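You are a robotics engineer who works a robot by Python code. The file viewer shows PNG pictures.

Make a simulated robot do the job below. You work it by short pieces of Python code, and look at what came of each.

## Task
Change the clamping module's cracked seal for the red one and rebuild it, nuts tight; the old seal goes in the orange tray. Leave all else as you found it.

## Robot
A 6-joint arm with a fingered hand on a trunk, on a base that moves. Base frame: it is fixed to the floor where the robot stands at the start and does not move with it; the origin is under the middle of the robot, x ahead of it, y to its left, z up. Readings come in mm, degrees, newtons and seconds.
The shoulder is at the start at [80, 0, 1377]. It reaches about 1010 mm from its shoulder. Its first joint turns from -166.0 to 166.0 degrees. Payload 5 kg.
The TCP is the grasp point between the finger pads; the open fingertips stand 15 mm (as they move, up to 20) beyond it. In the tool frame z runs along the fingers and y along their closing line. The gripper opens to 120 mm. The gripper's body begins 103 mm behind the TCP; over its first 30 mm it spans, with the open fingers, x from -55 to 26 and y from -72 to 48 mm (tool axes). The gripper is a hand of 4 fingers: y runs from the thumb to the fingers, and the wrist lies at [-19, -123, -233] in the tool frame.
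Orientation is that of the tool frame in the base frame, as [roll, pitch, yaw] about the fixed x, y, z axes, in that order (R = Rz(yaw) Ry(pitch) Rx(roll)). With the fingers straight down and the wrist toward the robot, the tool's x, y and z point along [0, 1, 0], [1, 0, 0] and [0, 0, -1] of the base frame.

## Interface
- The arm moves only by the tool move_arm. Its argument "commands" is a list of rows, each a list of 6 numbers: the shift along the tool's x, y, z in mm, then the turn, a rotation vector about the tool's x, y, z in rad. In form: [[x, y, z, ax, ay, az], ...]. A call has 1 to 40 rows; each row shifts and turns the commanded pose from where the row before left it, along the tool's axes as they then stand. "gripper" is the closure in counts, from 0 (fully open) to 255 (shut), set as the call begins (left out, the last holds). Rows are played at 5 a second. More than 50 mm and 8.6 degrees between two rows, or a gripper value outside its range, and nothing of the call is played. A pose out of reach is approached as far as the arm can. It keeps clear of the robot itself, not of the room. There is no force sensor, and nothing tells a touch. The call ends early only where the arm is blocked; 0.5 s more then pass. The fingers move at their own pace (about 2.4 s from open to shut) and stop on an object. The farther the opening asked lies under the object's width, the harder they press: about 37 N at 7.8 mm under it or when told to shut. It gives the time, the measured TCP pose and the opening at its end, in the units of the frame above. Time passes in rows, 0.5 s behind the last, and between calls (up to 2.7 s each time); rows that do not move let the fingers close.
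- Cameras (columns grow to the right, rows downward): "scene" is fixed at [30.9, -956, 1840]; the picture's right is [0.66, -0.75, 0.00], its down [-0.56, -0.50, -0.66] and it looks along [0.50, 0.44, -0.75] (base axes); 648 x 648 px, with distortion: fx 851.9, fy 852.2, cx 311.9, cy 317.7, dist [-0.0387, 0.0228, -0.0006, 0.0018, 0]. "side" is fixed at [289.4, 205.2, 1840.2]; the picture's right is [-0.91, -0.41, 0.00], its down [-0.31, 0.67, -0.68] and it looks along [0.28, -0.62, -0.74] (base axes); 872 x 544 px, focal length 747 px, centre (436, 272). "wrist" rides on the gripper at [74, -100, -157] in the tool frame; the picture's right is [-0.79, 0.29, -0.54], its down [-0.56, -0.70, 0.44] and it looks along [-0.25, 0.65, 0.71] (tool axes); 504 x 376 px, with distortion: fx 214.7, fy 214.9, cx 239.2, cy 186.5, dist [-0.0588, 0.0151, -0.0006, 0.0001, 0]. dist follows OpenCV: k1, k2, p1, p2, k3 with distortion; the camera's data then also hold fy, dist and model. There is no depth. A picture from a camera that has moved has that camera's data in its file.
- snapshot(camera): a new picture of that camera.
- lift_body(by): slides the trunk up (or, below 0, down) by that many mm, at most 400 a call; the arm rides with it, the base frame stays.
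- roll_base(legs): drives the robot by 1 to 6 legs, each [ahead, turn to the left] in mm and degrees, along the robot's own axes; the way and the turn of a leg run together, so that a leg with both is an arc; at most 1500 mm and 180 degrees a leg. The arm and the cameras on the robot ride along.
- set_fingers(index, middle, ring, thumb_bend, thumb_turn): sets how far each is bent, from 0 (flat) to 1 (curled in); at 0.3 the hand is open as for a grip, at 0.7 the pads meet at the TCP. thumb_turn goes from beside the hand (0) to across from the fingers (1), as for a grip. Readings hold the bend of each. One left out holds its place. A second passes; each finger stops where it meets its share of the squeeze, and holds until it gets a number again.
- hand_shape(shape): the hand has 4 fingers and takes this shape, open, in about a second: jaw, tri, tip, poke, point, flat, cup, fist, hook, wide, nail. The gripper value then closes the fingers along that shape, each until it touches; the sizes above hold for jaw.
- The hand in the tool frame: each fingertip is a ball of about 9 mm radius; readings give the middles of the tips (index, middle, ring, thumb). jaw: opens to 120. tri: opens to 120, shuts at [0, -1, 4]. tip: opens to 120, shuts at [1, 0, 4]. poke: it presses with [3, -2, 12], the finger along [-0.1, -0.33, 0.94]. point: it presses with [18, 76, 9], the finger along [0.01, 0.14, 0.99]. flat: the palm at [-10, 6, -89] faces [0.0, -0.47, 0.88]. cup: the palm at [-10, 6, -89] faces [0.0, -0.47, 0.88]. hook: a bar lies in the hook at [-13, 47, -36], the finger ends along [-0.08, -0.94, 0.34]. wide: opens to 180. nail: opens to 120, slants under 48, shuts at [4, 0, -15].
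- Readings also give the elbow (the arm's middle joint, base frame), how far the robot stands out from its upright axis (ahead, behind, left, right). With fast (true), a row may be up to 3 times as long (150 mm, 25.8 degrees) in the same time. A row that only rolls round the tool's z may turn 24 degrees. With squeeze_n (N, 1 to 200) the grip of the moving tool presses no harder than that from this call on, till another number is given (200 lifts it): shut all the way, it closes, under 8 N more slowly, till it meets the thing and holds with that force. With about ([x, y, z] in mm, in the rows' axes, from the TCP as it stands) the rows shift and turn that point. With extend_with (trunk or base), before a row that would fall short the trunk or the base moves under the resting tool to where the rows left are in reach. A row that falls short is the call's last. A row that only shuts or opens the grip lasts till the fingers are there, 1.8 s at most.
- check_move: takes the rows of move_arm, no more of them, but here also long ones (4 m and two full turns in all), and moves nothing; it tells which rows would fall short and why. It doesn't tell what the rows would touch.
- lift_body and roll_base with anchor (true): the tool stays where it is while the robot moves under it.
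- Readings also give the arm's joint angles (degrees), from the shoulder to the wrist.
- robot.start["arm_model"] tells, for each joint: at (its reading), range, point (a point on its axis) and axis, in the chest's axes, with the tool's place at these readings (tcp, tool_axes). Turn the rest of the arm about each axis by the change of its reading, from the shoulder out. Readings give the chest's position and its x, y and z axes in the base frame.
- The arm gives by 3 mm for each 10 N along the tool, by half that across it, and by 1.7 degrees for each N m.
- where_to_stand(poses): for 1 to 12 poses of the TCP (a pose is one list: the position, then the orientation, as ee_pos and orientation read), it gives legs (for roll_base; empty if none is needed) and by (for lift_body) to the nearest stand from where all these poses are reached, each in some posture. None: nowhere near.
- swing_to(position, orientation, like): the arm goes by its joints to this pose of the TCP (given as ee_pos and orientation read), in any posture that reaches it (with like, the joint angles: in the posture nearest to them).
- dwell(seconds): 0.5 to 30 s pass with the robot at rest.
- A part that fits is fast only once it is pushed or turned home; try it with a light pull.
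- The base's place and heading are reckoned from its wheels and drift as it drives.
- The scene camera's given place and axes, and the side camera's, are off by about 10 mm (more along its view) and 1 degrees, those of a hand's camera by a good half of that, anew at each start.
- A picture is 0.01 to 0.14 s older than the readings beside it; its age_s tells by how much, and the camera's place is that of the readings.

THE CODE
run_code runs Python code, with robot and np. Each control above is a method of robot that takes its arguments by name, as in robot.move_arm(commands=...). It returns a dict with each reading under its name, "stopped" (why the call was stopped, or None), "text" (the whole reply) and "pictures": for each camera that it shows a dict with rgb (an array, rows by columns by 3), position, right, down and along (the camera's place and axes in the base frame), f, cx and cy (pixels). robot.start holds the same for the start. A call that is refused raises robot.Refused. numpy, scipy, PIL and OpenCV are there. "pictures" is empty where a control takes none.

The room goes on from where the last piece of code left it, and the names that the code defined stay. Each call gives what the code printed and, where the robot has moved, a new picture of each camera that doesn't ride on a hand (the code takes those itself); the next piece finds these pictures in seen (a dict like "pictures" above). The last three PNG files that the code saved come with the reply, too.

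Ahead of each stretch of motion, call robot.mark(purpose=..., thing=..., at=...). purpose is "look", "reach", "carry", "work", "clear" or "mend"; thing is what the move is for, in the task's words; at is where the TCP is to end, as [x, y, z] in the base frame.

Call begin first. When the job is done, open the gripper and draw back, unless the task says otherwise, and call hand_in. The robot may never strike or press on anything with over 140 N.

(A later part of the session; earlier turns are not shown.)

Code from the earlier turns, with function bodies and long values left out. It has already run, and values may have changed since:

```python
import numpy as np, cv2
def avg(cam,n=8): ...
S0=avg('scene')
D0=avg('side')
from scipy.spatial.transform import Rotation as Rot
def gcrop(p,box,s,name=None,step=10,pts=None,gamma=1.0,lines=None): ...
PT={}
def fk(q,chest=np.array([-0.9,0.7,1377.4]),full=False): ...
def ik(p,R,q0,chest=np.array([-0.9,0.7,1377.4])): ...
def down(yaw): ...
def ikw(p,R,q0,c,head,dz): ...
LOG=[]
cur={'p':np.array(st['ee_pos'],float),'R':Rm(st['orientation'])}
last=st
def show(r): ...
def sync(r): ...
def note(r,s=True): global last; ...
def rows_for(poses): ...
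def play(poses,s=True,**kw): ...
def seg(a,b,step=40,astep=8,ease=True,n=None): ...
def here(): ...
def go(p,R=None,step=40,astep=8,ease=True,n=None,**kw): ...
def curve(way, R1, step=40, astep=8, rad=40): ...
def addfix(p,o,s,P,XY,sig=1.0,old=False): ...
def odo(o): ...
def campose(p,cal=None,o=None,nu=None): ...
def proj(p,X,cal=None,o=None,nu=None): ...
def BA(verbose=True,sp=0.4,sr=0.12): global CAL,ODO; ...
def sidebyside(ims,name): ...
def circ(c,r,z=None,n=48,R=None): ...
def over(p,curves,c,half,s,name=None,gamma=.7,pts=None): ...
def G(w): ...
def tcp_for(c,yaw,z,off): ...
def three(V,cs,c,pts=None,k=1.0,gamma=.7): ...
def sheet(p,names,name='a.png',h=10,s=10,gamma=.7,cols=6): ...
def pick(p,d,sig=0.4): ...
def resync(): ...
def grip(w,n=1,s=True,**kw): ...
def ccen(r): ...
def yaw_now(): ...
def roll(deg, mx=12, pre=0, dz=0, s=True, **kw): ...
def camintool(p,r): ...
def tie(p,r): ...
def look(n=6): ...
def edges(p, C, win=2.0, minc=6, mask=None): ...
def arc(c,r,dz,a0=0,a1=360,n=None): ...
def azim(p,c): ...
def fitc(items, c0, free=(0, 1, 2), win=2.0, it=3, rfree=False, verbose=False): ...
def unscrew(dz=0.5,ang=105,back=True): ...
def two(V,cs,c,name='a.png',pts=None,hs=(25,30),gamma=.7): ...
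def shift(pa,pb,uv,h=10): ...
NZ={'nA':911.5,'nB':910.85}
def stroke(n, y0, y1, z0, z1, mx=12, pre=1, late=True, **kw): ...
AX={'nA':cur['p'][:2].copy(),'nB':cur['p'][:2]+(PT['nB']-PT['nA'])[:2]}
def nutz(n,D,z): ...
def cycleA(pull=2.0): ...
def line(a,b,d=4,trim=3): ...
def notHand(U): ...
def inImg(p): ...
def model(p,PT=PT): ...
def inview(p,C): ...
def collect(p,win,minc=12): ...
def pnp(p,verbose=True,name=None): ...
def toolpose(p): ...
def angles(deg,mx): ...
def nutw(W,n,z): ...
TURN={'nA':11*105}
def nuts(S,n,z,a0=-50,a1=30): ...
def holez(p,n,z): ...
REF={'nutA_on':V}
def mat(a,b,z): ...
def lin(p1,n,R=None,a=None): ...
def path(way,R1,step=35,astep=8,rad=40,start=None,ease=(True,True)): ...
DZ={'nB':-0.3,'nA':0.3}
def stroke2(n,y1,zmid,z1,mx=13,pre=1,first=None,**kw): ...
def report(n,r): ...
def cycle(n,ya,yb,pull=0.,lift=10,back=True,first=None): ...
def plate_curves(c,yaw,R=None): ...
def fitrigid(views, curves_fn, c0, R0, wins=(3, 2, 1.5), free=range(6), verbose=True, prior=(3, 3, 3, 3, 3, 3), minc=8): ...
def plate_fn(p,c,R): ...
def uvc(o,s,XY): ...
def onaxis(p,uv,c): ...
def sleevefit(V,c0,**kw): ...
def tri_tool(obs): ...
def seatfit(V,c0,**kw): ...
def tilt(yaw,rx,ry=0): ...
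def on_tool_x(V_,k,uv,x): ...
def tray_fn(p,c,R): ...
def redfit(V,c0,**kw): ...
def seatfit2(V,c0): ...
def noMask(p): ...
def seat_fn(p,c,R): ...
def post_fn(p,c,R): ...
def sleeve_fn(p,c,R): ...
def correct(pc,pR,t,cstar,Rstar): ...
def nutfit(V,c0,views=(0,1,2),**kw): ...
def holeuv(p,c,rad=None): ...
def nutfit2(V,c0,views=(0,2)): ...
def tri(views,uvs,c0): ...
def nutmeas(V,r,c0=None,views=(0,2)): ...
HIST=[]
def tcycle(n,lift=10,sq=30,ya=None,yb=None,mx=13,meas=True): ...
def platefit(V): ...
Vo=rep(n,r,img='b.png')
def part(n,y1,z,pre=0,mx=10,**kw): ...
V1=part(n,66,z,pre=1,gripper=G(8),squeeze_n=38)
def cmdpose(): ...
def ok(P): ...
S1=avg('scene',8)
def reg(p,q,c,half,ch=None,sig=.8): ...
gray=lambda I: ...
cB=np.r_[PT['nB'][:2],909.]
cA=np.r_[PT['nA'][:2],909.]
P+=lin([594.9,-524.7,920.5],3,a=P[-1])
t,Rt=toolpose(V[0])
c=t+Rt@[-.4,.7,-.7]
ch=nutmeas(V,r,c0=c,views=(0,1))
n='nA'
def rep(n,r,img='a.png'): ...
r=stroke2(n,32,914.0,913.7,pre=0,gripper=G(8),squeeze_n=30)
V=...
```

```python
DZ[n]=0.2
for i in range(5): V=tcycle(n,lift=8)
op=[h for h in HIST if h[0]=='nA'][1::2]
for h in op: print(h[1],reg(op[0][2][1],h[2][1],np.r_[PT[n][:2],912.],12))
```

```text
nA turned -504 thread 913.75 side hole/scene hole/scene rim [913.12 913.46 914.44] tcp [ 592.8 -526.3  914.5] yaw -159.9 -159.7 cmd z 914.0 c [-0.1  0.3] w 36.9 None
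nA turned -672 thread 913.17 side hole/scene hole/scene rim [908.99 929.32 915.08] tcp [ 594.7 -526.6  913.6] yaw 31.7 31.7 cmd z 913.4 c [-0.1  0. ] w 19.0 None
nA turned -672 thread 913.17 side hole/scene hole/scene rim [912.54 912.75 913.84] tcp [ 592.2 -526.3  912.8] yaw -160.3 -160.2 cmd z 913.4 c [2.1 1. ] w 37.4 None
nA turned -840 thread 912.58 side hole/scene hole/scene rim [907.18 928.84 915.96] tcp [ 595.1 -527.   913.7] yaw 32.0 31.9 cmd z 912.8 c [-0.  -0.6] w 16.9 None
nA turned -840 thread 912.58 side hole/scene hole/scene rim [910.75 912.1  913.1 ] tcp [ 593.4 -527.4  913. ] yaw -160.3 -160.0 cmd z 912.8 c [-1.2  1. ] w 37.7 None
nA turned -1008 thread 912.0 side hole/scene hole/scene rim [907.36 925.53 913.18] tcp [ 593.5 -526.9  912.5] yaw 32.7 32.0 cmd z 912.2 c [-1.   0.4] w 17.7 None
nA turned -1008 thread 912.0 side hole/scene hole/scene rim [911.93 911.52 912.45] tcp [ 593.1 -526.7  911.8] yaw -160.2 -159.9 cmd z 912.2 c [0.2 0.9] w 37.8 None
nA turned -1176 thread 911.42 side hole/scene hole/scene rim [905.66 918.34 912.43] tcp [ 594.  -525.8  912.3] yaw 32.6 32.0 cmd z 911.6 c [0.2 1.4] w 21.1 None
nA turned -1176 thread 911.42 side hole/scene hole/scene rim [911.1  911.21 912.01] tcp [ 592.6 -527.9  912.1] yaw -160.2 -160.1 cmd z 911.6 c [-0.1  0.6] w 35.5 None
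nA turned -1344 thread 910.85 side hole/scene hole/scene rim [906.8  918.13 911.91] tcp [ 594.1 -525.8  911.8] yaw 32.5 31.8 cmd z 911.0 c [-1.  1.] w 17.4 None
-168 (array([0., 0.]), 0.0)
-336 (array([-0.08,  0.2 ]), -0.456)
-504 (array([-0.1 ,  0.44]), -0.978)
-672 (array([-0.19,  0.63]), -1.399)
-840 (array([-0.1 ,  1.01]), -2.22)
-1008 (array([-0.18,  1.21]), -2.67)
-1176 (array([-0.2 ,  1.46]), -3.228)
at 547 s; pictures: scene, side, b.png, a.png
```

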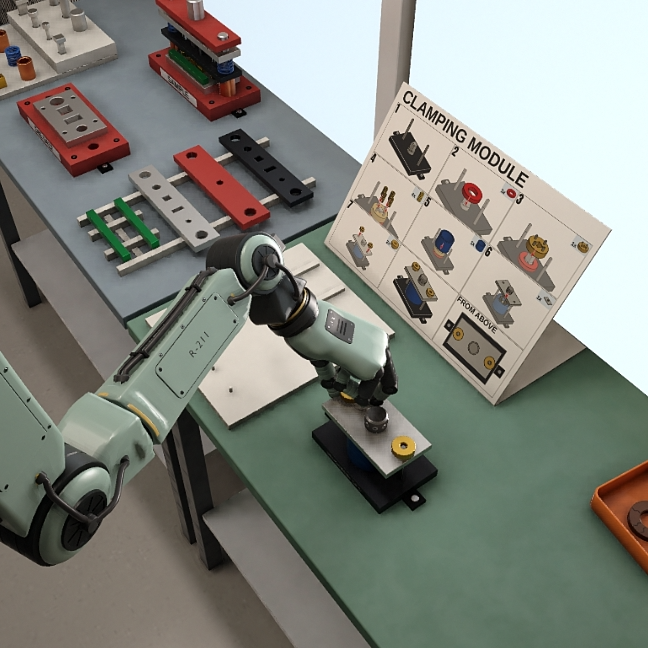

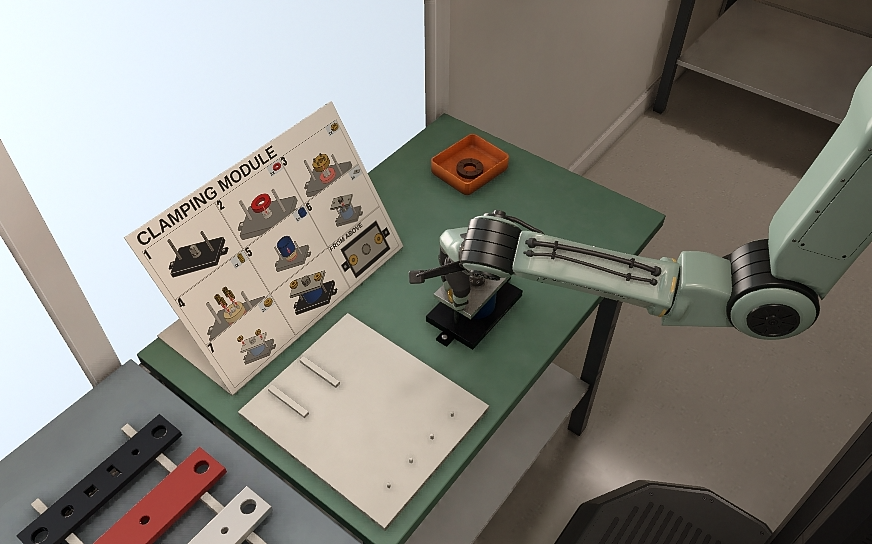

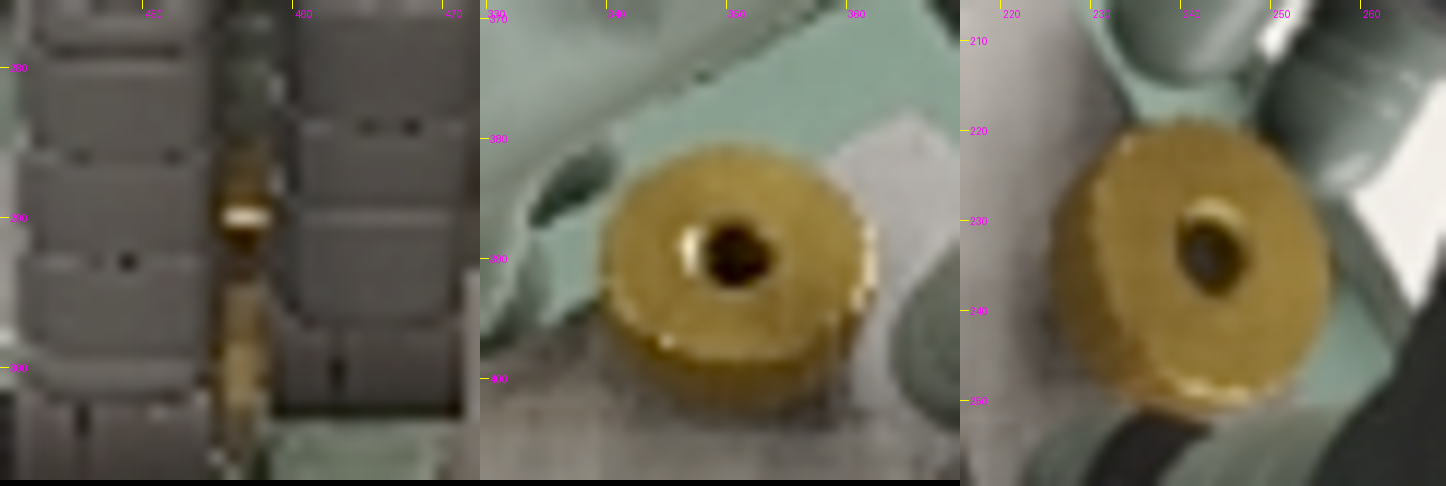

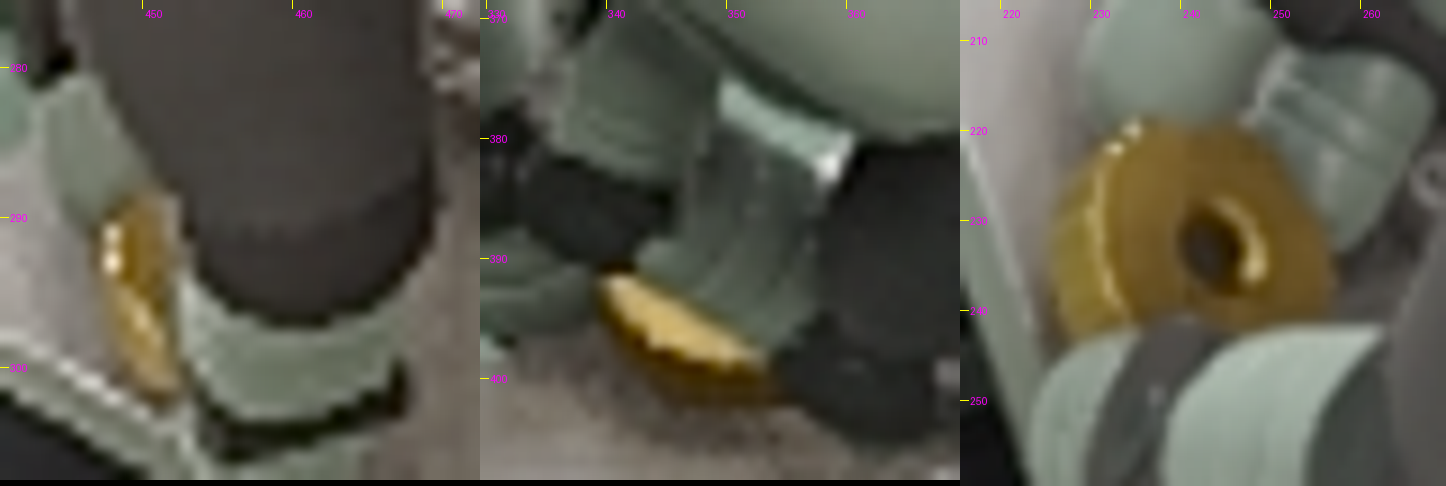

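```python
z=911.0
r=stroke2(n,200,z+8,z,mx=20,gripper=G(35));A1=rep(n,r,img=None);A1s=avg('scene',8)
r=stroke2(n,32,z,z,mx=11,gripper=G(8),squeeze_n=38);TURN[n]-=168;Ag=rep(n,r,img=None);show(r)
r=stroke2(n,200,z+8,z,mx=20,gripper=G(35));A2=rep(n,r,img=None);A2s=avg('scene',8)
c0=np.r_[PT[n][:2],911.]
print('1176->1344',reg(op[-1][2][1],A1s,c0,12),'1344->1512',reg(A1s,A2s,c0,12))
nrm=lambda I:(I[...,0]-I[...,2])/(I.sum(2)+30)*300
print('vs start',reg(S0,A1s,c0,13,nrm),reg(S0,A2s,c0,13,nrm))
sidebyside([gcrop(p,(333,372,369,408),13,gamma=.7) for p in (S0,A1s,A2s)],'a.png')
sidebyside([gcrop(p[0],(216,206,270,260),9,gamma=.7) for p in (A1,A2,Ag)],'b.png')
```

```text
nA turned -1344 thread 910.85 side hole/scene hole/scene rim [910.17 910.33 911.06] tcp [ 593.1 -526.7  911.3] yaw -160.0 -159.9 cmd z 911.0 c [1.1 1. ] w 37.4 None
nA turned -1512 thread 910.85 side hole/scene hole/scene rim [901.92 915.44 912.88] tcp [ 594.2 -526.6  911.5] yaw 32.1 32.0 cmd z 911.0 c [ 1.  -0.4] w 16.6 None
t 556.1 pos [592.8, -525.8, 912.4] ori [179.9, 0.0, 32.0] w 16.6 stop None
   tips [[12.0, 17.4, 3.9], [-11.0, 16.7, 4.8], [-33.4, -4.6, -78.3], [0.0, -21.3, 2.3]] bend [0.65, 0.65, 1.0, 0.62, 1.0]
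   q [-24.6, 2.6, 0.0, 93.1, -34.9, -83.0, 71.0] chest [44.6, -500.8, 1554.3] cmd-meas [ 1.   0.4 -1.4] [0.1 0.1 0. ]
nA turned -1512 thread 910.85 side hole/scene hole/scene rim [909.5  910.15 910.77] tcp [ 592.4 -527.7  911.3] yaw -160.1 -159.7 cmd z 911.0 c [-0.2  0.4] w 37.7 None
1176->1344 (array([-0.09,  0.22]), -0.502) 1344->1512 (array([0.05, 0.27]), -0.594)
vs start (array([0.04, 0.02]), -0.036) (array([-0.01,  0.14]), -0.314)
at 560 s; pictures: scene, side, a.png, b.png
```

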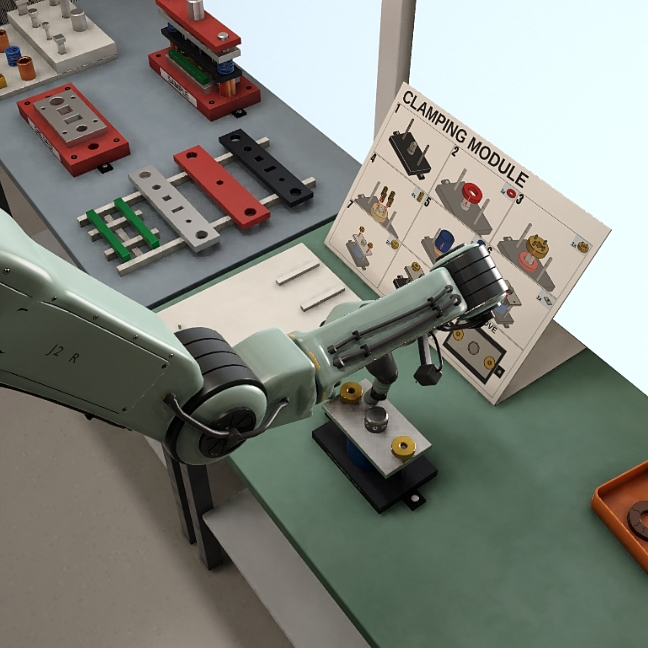

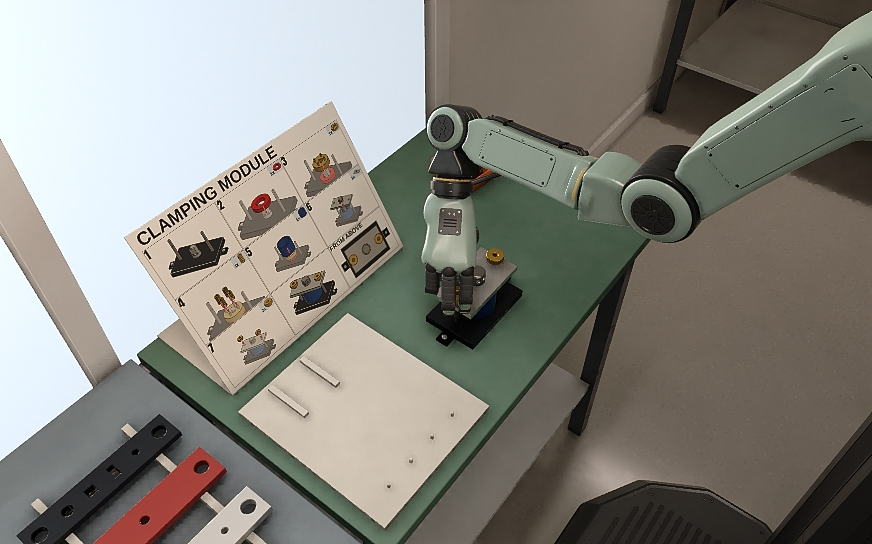

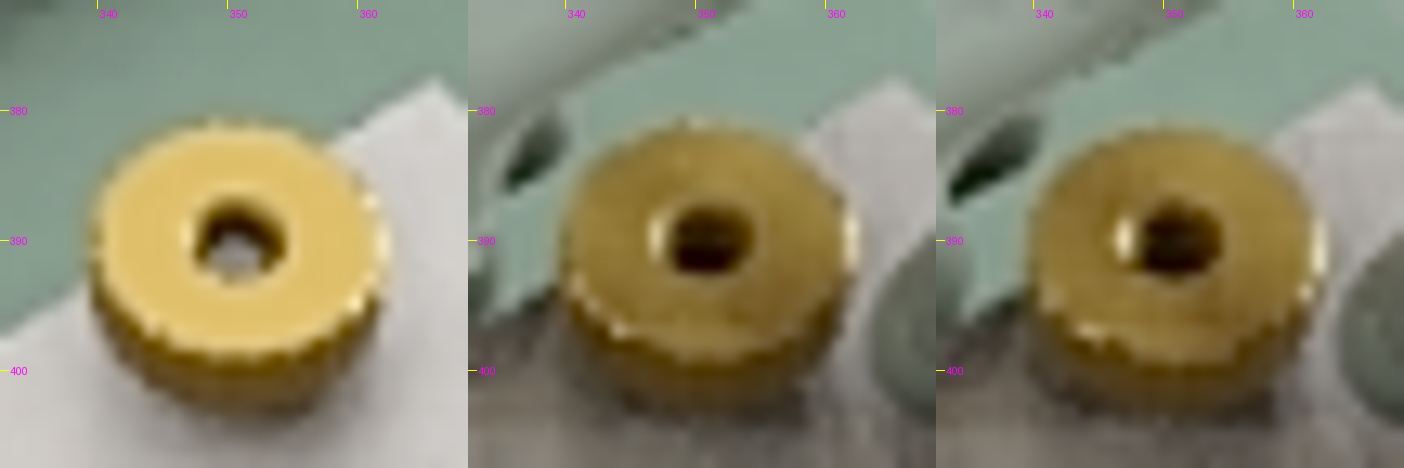

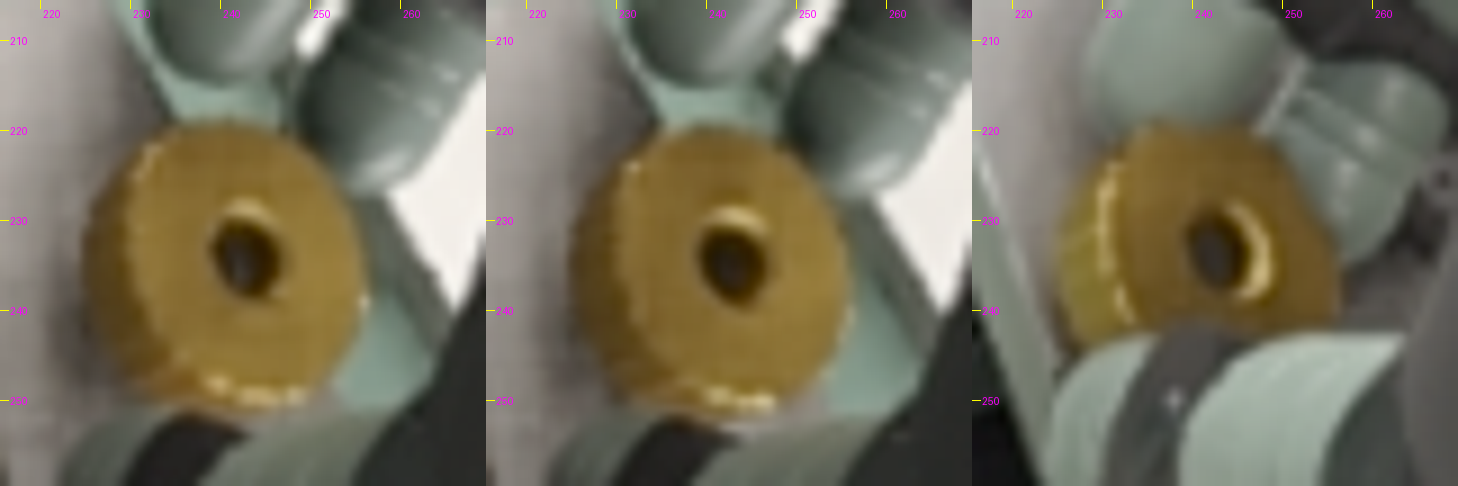

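```python
r=stroke2(n,50,z,z,mx=11,gripper=G(8),squeeze_n=38);TURN[n]-=150;Ag2=rep(n,r,img=None);show(r)
r=stroke2(n,200,z+8,z,mx=20,gripper=G(35));A3=rep(n,r,img=None);A3s=avg('scene',8)
print('1512->1662',reg(A2s,A3s,c0,12),reg(A2s,A3s,c0,12,nrm),'1344->1662',reg(A1s,A3s,c0,12),reg(A1s,A3s,c0,12,nrm))
print('vs start',reg(S0,A3s,c0,13,nrm))
sidebyside([gcrop(p,(333,372,369,408),13,gamma=.7) for p in (A1s,A2s,A3s)],'a.png')
sidebyside([gcrop(p[0],(216,206,270,260),9,gamma=.7) for p in (A2,A3,Ag2)],'b.png')
```

```text
nA turned -1662 thread 910.85 side hole/scene hole/scene rim [910.3  908.4  913.51] tcp [ 587.4 -531.6  912.5] yaw 49.8 49.7 cmd z 911.0 c [5.1 2.6] w 11.3 None
t 564.9 pos [588.0, -529.8, 912.0] ori [179.7, 0.7, 49.7] w 11.3 stop None
   tips [[9.8, 18.6, 5.5], [-11.5, 0.2, -1.6], [-33.0, -5.4, -78.8], [-3.7, -11.7, 1.1]] bend [0.63, 0.73, 1.0, 0.64, 1.0]
   q [-21.0, -2.1, 0.0, 98.1, -29.3, -72.4, 52.0] chest [41.2, -503.0, 1554.2] cmd-meas [ 5.8  4.4 -1. ] [ 0.7 -0.2  0.3]
nA turned -1662 thread 910.85 side hole/scene hole/scene rim [910.28 909.95 910.57] tcp [ 592.2 -527.3  910.8] yaw -160.3 -160.2 cmd z 911.0 c [1.3 0.9] w 38.3 None
1512->1662 (array([-0.01,  0.03]), -0.058) (array([0.03, 0.07]), -0.143) 1344->1662 (array([0.06, 0.3 ]), -0.649) (array([-0.02,  0.25]), -0.542)
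vs start (array([0.05, 0.24]), -0.513)
at 569 s; pictures: scene, side, a.png, b.png
```

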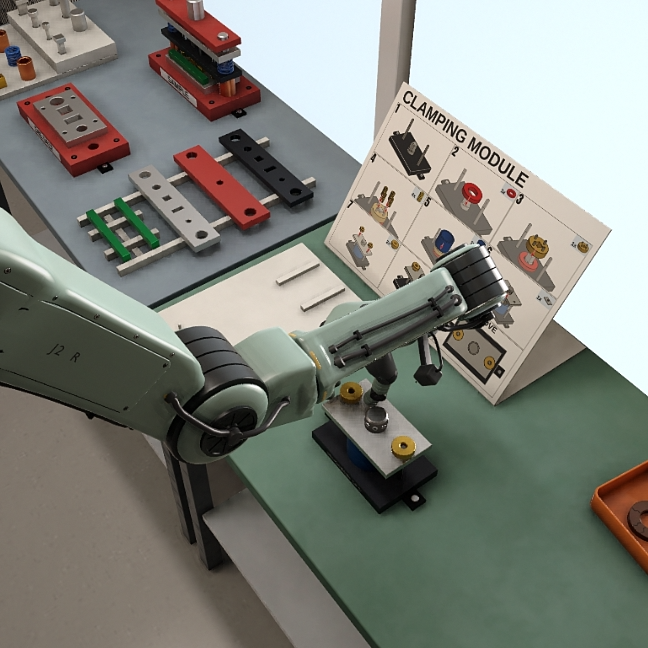

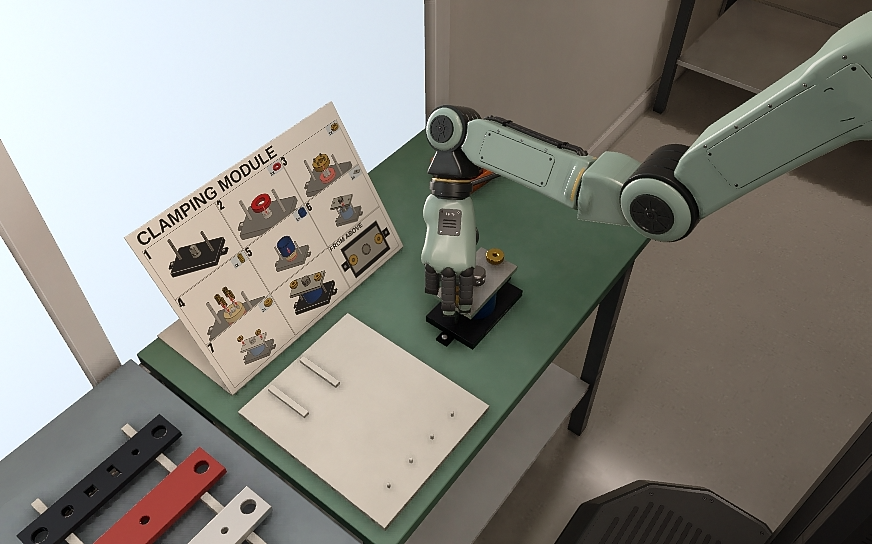

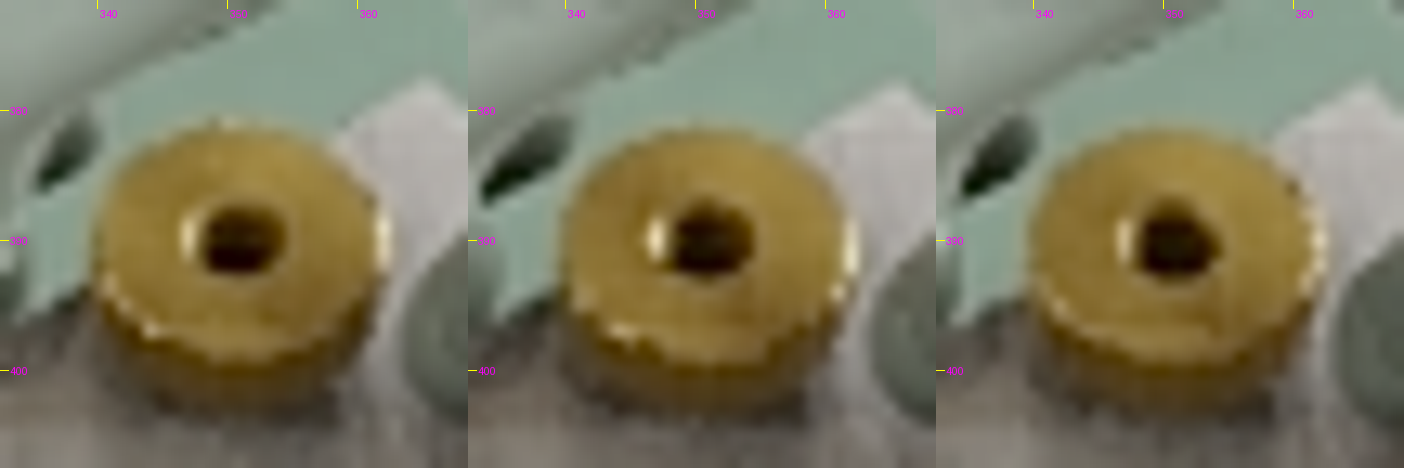

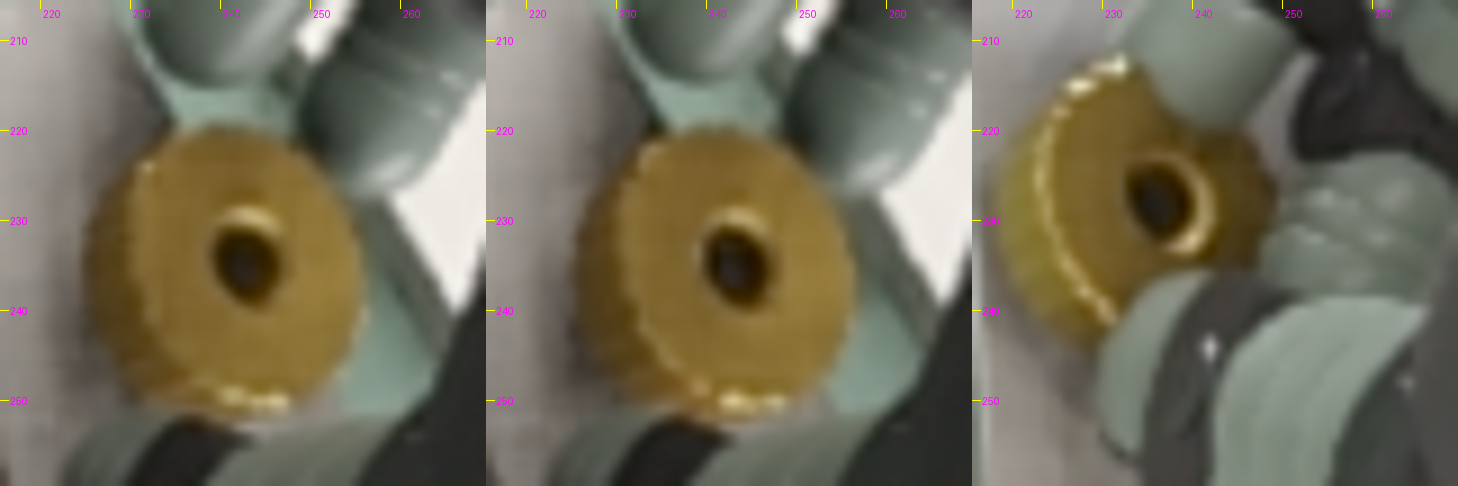

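```python
REF['nutA_tight']=A3s
n='nB';AX[n]=np.array([570.6,-631.5]);NZ[n]=910.85;z=911.0
p0=cur['p'].copy();e=np.r_[AX[n],z]
Q=path([[p0[0],p0[1],950],[e[0],e[1],950],e],121,step=25,astep=8.3,rad=18)
print([(p.round(0).tolist(),round(Rot.from_matrix(R).as_euler('xyz',degrees=True)[2])) for p,R in Q])
if ok(Q):
    robot.mark(purpose='reach',thing='first nut',at=e.tolist())
    r=play(Q,gripper=G(38));cur['yaw']=121
    B1=rep(n,r,img='b.png');B1d=avg('side',8)
    print('vs 1320',reg(Vo[2],B1d,cB,11))
```

```text
[([594.0, -525.0, 915.0], -162), ([594.0, -525.0, 923.0], -165), ([594.0, -525.0, 934.0], -170), ([593.0, -531.0, 946.0], -177), ([590.0, -545.0, 950.0], 176), ([586.0, -561.0, 950.0], 168), ([582.0, -578.0, 950.0], 160), ([578.0, -596.0, 950.0], 153), ([575.0, -612.0, 950.0], 145), ([572.0, -626.0, 946.0], 138), ([571.0, -631.0, 934.0], 131), ([571.0, -632.0, 923.0], 126), ([571.0, -632.0, 915.0], 123), ([571.0, -632.0, 911.0], 121)]
t 572.5 pos [570.8, -630.1, 911.7] ori [-179.9, -0.3, 120.8] w 38.8 stop None
   tips [[11.8, 27.9, 4.6], [-10.5, 27.6, 5.5], [-32.6, -8.1, -66.4], [-0.2, -28.3, 3.5]] bend [0.57, 0.57, 0.95, 0.57, 1.0]
   q [16.5, 3.1, 0.0, 92.4, 32.3, -76.9, -61.5] chest [43.9, -501.6, 1555.5] cmd-meas [-0.2 -1.4 -0.7] [-0.2 -0.2  0.2]
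nB turned -1485 thread 910.85 side hole/scene hole/scene rim [910.29 899.99 904.45] tcp [ 569.4 -632.4  911. ] yaw 121.0 120.8 cmd z 911.0 c [1.  0.8] w 38.8 None
vs 1320 (array([0.08, 0.12]), -0.279)
at 572 s; pictures: scene, side, b.png
```

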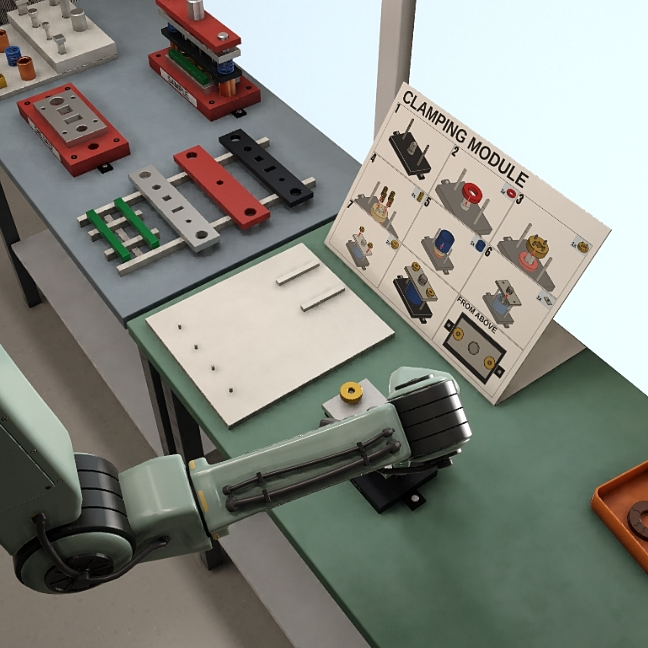

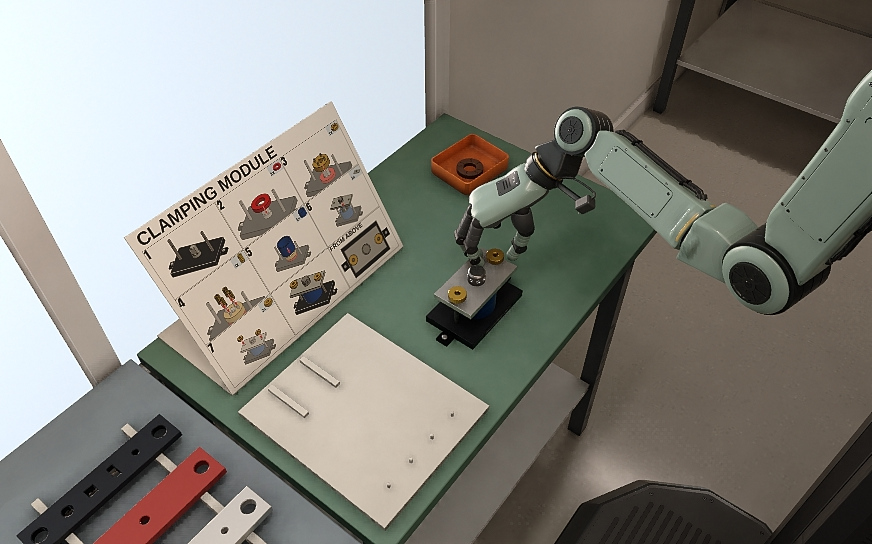

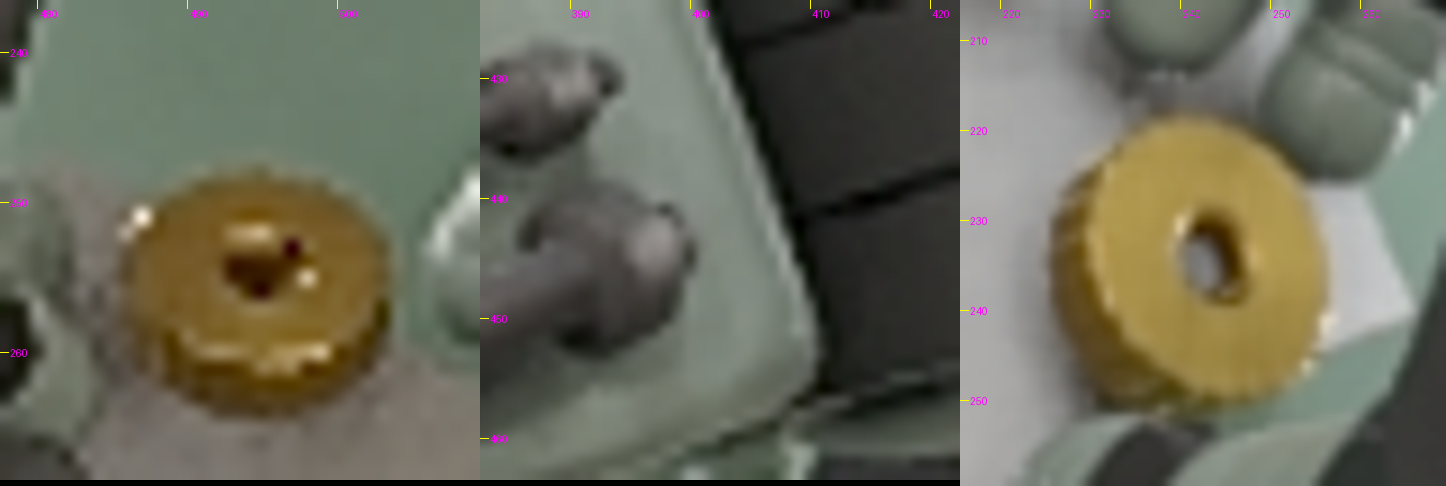

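```python
Sx=avg('scene',8);print('nut A vs start',reg(S0,Sx,cA,15),reg(D0,B1d,cA,11.5))
robot.mark(purpose='work',thing='first nut',at=e.tolist())
steps=[]
for i,y in enumerate((86,56)):
    Vp=part(n,y,z,pre=1 if i==0 else 0,mx=9,gripper=G(8),squeeze_n=38);steps.append(Vp)
    c0=np.r_[PT[n][:2],910.85];print('  nut in wrist',proj(Vp[0],c0)[0].round(1),'ccen',ccen(last)[0].round(1),'cmd-meas',(cur['p']-last['ee_pos']).round(1),last['width'])
    if np.linalg.norm(ccen(last)[0])>2.8 or np.linalg.norm((cur['p']-last['ee_pos'])[:2])>4: break
sidebyside([gcrop(p[0],(216,200,276,260),8,gamma=.7) for p in [V1]+steps],'a.png')
```

```text
nut A vs start (array([-0.05,  0.1 ]), -0.232) (array([-0.09,  0.06]), -0.159)
yaw cmd 86 read [179.7, -0.1, 86.3] pnp 86.18 tcp [ 569.  -631.4  910.5] tips [[12.2, 13.0], [-12.3, 15.3], [-3.3, -16.9]] None
  nut in wrist [244.4 233. ] ccen [-1.3  1. ] cmd-meas [ 1.5 -0.9 -1.1] 13.9
yaw cmd 56 read [179.9, -0.3, 56.5] pnp 56.5 tcp [ 569.1 -631.2  912.4] tips [[12.2, 13.0], [-11.6, 14.4], [-3.3, -16.9]] None
  nut in wrist [242.9 232.9] ccen [-0.5  0.6] cmd-meas [ 1.  -1.3 -1.2] 14.3
at 576 s; pictures: scene, side, a.png
```

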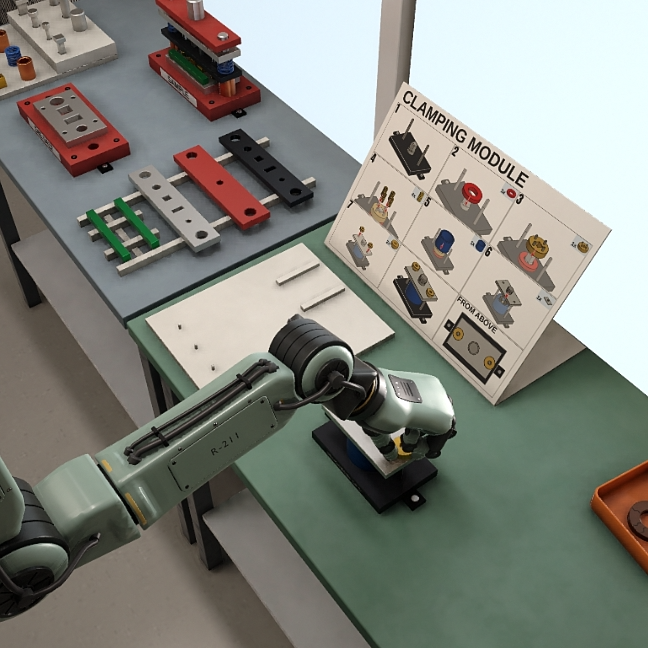

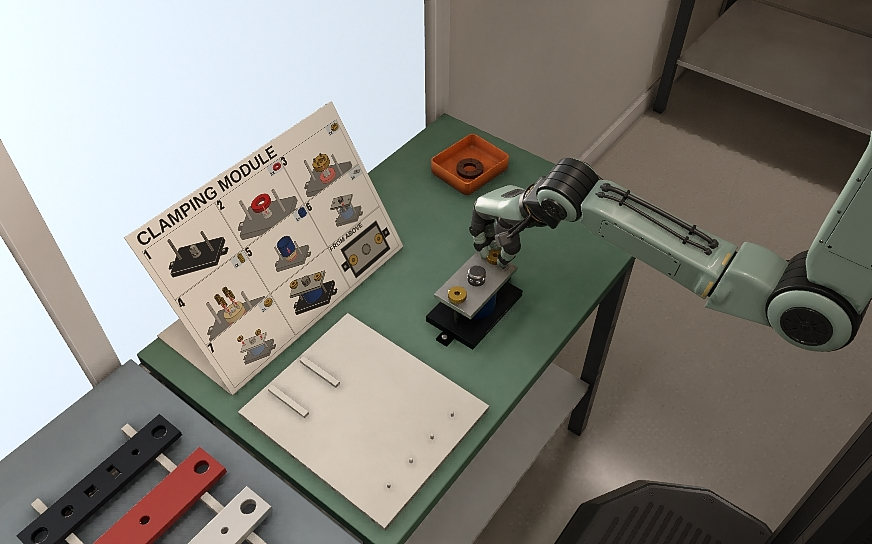

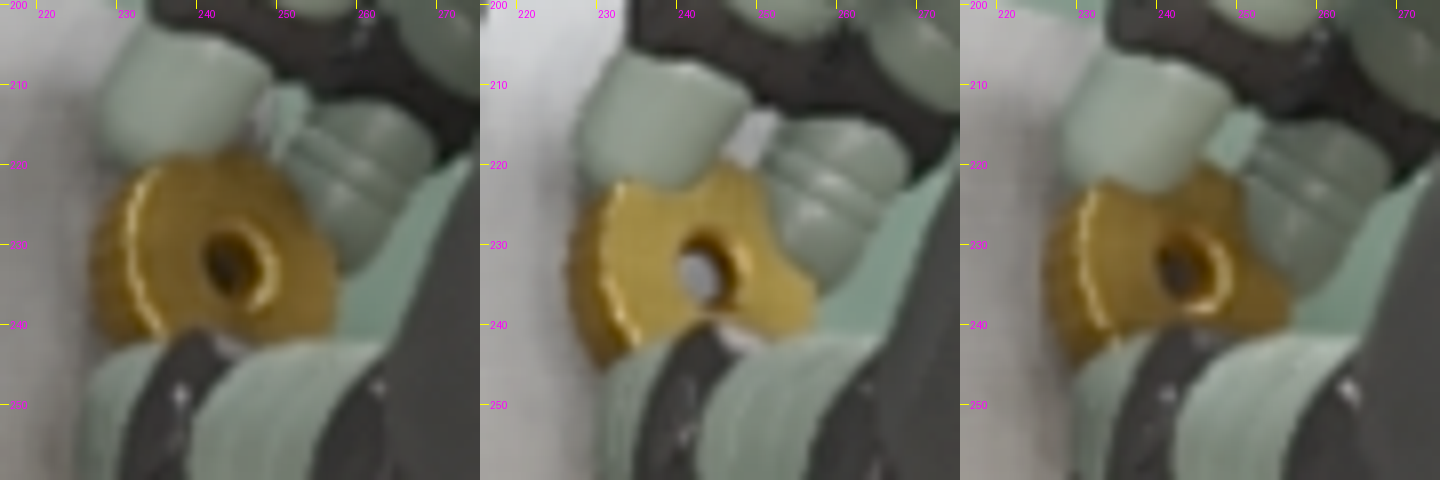

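```python
sidebyside([gcrop(p,(479,238,511,270),14,gamma=.7) for p in (B1d,steps[0][2],steps[1][2])],'a.png')
sidebyside([gcrop(p,(384,428,422,466),12,gamma=.7) for p in (S1,steps[0][1],steps[1][1])],'b.png')
for l in LOG[-14:]:
    print(l['t'],l['orientation'],l['width'],np.array(l['fingertips'])[[0,1,3]].round(1).tolist())
```

```text
524.7 [179.9, -0.1, -160.0] 37.7 [[10.7, 26.8, 4.5], [-10.7, 27.8, 4.8], [0.1, -27.4, 3.1]]
529.1 [179.7, -0.4, 32.0] 17.7 [[11.7, 16.4, 3.7], [-13.4, 16.7, 4.2], [-1.3, -20.0, 2.6]]
533.5 [-179.9, 0.3, -159.9] 37.8 [[10.9, 27.1, 4.5], [-11.3, 26.8, 4.2], [0.1, -27.4, 3.2]]
537.9 [179.8, -0.2, 32.0] 21.1 [[10.9, 19.2, 4.3], [-12.1, 18.1, 3.1], [-0.1, -19.4, 3.4]]
542.3 [-180.0, 0.1, -160.1] 35.5 [[11.6, 27.2, 5.3], [-11.0, 27.5, 5.5], [0.0, -28.5, 3.6]]
546.7 [179.9, -0.2, 31.8] 17.4 [[10.6, 18.1, 3.8], [-10.8, 19.2, 4.7], [-0.1, -19.7, 3.6]]
551.1 [179.7, 0.1, -159.9] 37.4 [[10.9, 27.9, 4.3], [-11.5, 26.7, 5.1], [-0.3, -27.6, 4.4]]
556.1 [179.9, 0.0, 32.0] 16.6 [[12.0, 17.4, 3.9], [-11.0, 16.7, 4.8], [0.0, -21.3, 2.3]]
560.4 [179.9, 0.3, -159.7] 37.7 [[11.2, 26.5, 4.9], [-10.9, 26.8, 4.3], [-0.9, -28.0, 3.1]]
564.9 [179.7, 0.7, 49.7] 11.3 [[9.8, 18.6, 5.5], [-11.5, 0.2, -1.6], [-3.7, -11.7, 1.1]]
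569.2 [179.8, 0.0, -160.2] 38.3 [[11.7, 27.8, 5.1], [-10.8, 27.1, 5.1], [0.0, -27.9, 2.9]]
572.5 [-179.9, -0.3, 120.8] 38.8 [[11.8, 27.9, 4.6], [-10.5, 27.6, 5.5], [-0.2, -28.3, 3.5]]
574.6 [179.7, -0.1, 86.3] 13.9 [[12.2, 13.0, 3.9], [-12.3, 15.3, 3.4], [-3.3, -16.9, 2.5]]
575.9 [179.9, -0.3, 56.5] 14.3 [[12.2, 13.0, 3.9], [-11.6, 14.4, 3.7], [-3.3, -16.9, 2.5]]
at 576 s; pictures: a.png, b.png
```

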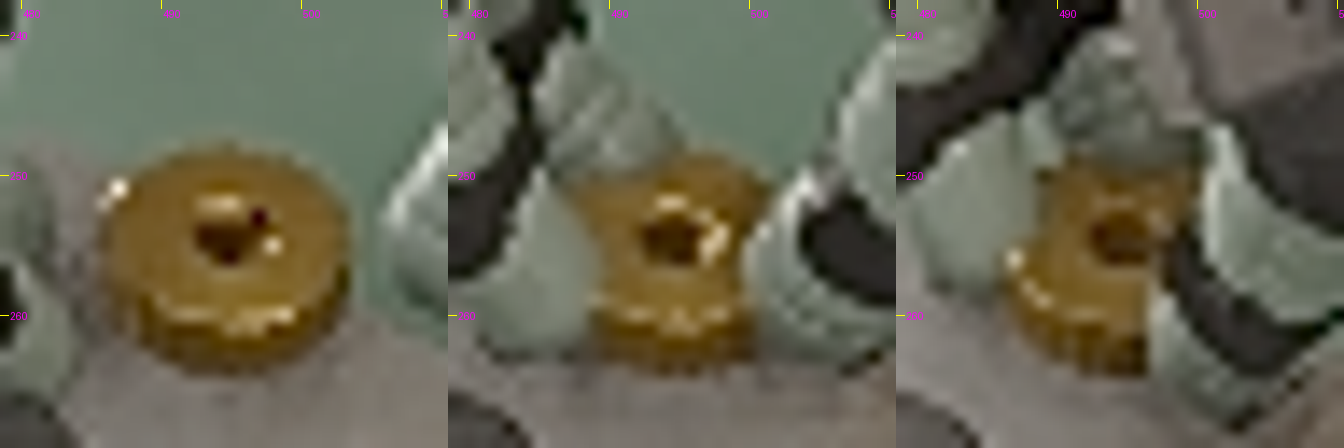

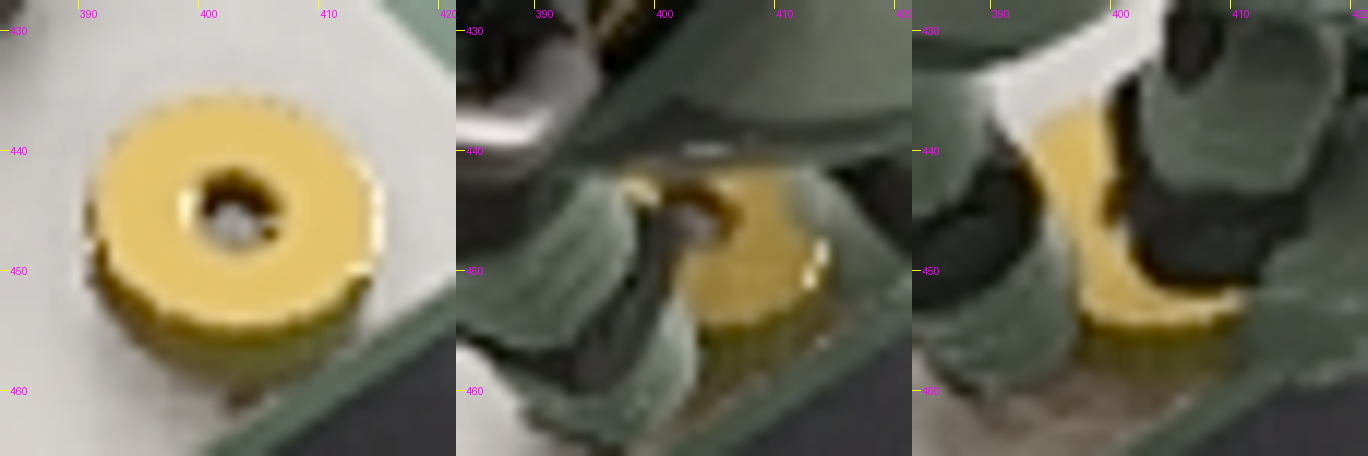

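```python
for y in (30,5):
    Vp=part(n,y,z,mx=9);steps.append(Vp)
    print('  nut in wrist',proj(Vp[0],c0)[0].round(1),'ccen',ccen(last)[0].round(1),'cmd-meas',(cur['p']-last['ee_pos']).round(1),last['width'])
    if np.linalg.norm(ccen(last)[0])>2.8 or np.linalg.norm((cur['p']-last['ee_pos'])[:2])>4: break
sidebyside([gcrop(p[0],(216,200,276,260),8,gamma=.7) for p in steps[1:]],'a.png')
sidebyside([gcrop(p[2],(479,238,511,270),14,gamma=.7) for p in steps[1:]],'b.png')
```

```text
yaw cmd 30 read [179.9, -0.7, 30.0] pnp 29.96 tcp [ 576.2 -630.9  911.2] tips [[10.1, 6.0], [-12.2, 13.1], [15.8, 3.2]] None
  nut in wrist [247.2 238.4] ccen [-31.3 -85.5] cmd-meas [-7.2 -0.1 -1.6] 12.2
at 577 s; pictures: scene, side, a.png, b.png
```

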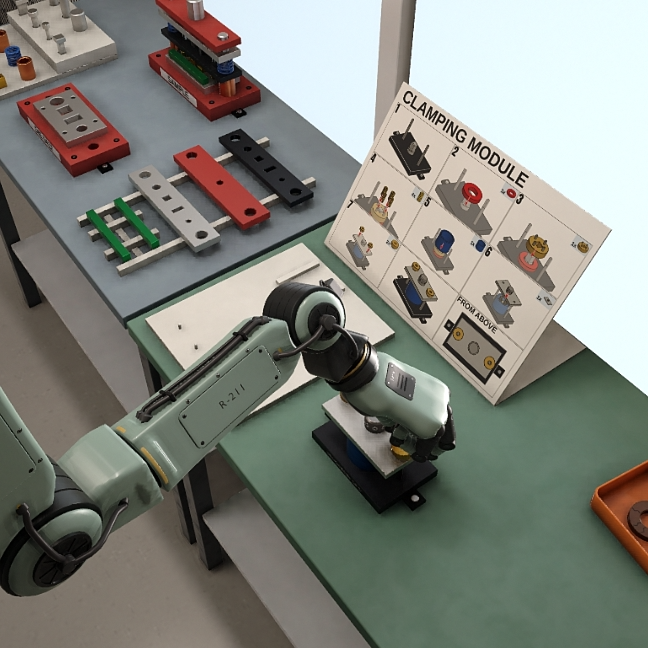

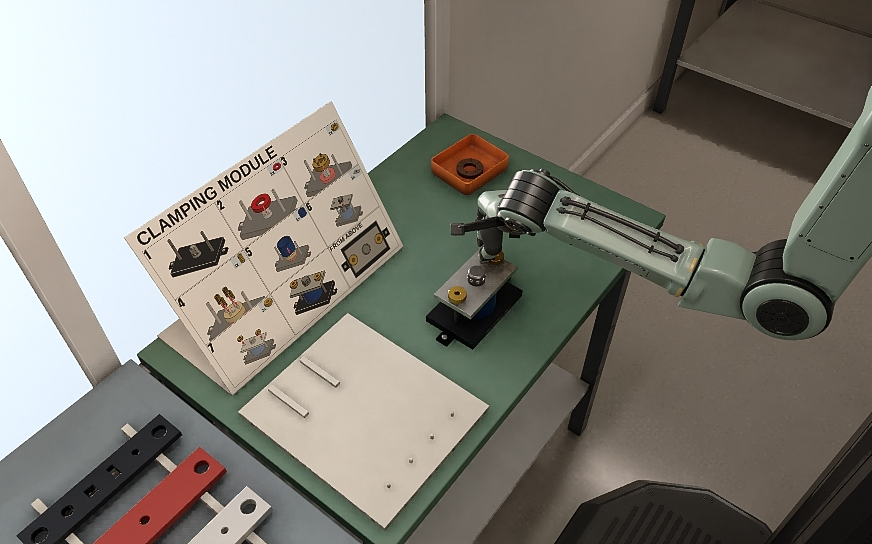

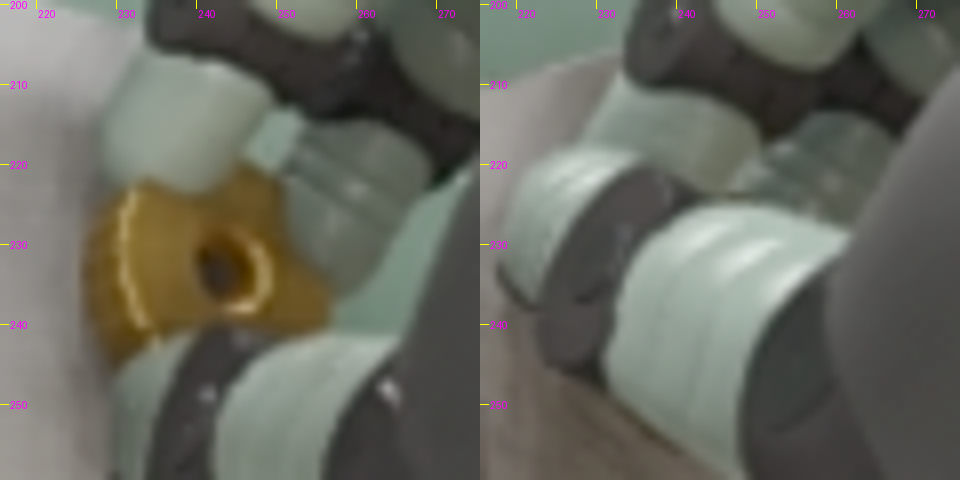

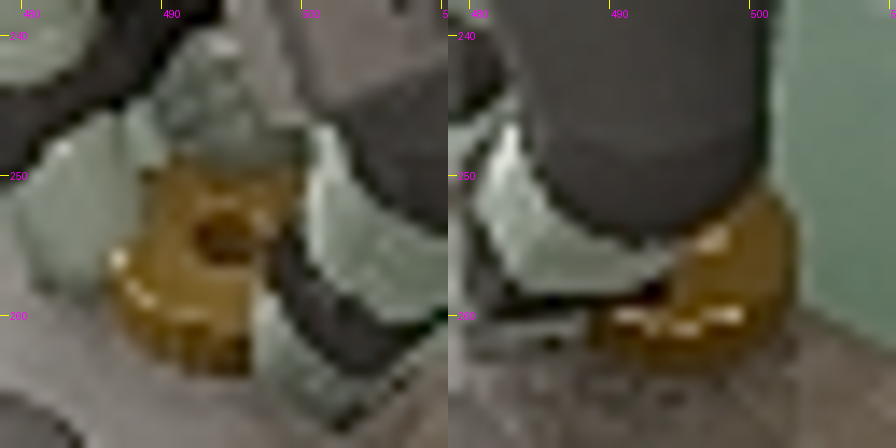

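```python
show(last);Vp=steps[-1];t,Rt=toolpose(Vp[0])
ft=t+np.array(last['fingertips'])@Rt.T
for nm,f in zip(('index','middle','ring','thumb'),ft):
    d=f-np.r_[PT['nB'][:2],910.7];print(nm,d.round(1),'r',np.hypot(*d[:2]).round(1),'az',np.degrees(np.arctan2(d[1],d[0])).round())
sidebyside([gcrop(Vp[1],(375,415,435,475),10,gamma=.6),gcrop(Vp[2],(470,228,520,278),12,gamma=.6)],'a.png')
gcrop(Vp[0],(180,170,320,290),7,'b.png',gamma=.7)
```

```text
t 577.0 pos [577.8, -631.4, 912.6] ori [179.9, -0.7, 30.0] w 12.2 stop None
   tips [[10.1, 6.0, 0.9], [-12.2, 13.1, 3.1], [-32.9, -5.1, -78.3], [15.8, 3.2, -3.8]] bend [0.72, 0.69, 1.0, 0.74, 0.96]
   q [-9.4, -1.2, 0.0, 97.5, -31.2, -75.7, 59.9] chest [47.3, -502.6, 1554.9] cmd-meas [-7.2 -0.1 -1.6] [-0.3  0.7  0. ]
index [17.6  1.5 -0.4] r 17.7 az 5.0
middle [  1.8 -15.7  -2.8] r 15.8 az -83.0
ring [-25.4 -11.2  78.6] r 27.7 az -156.0
thumb [21.1  6.7  4.4] r 22.2 az 18.0
at 577 s; pictures: a.png, b.png
```

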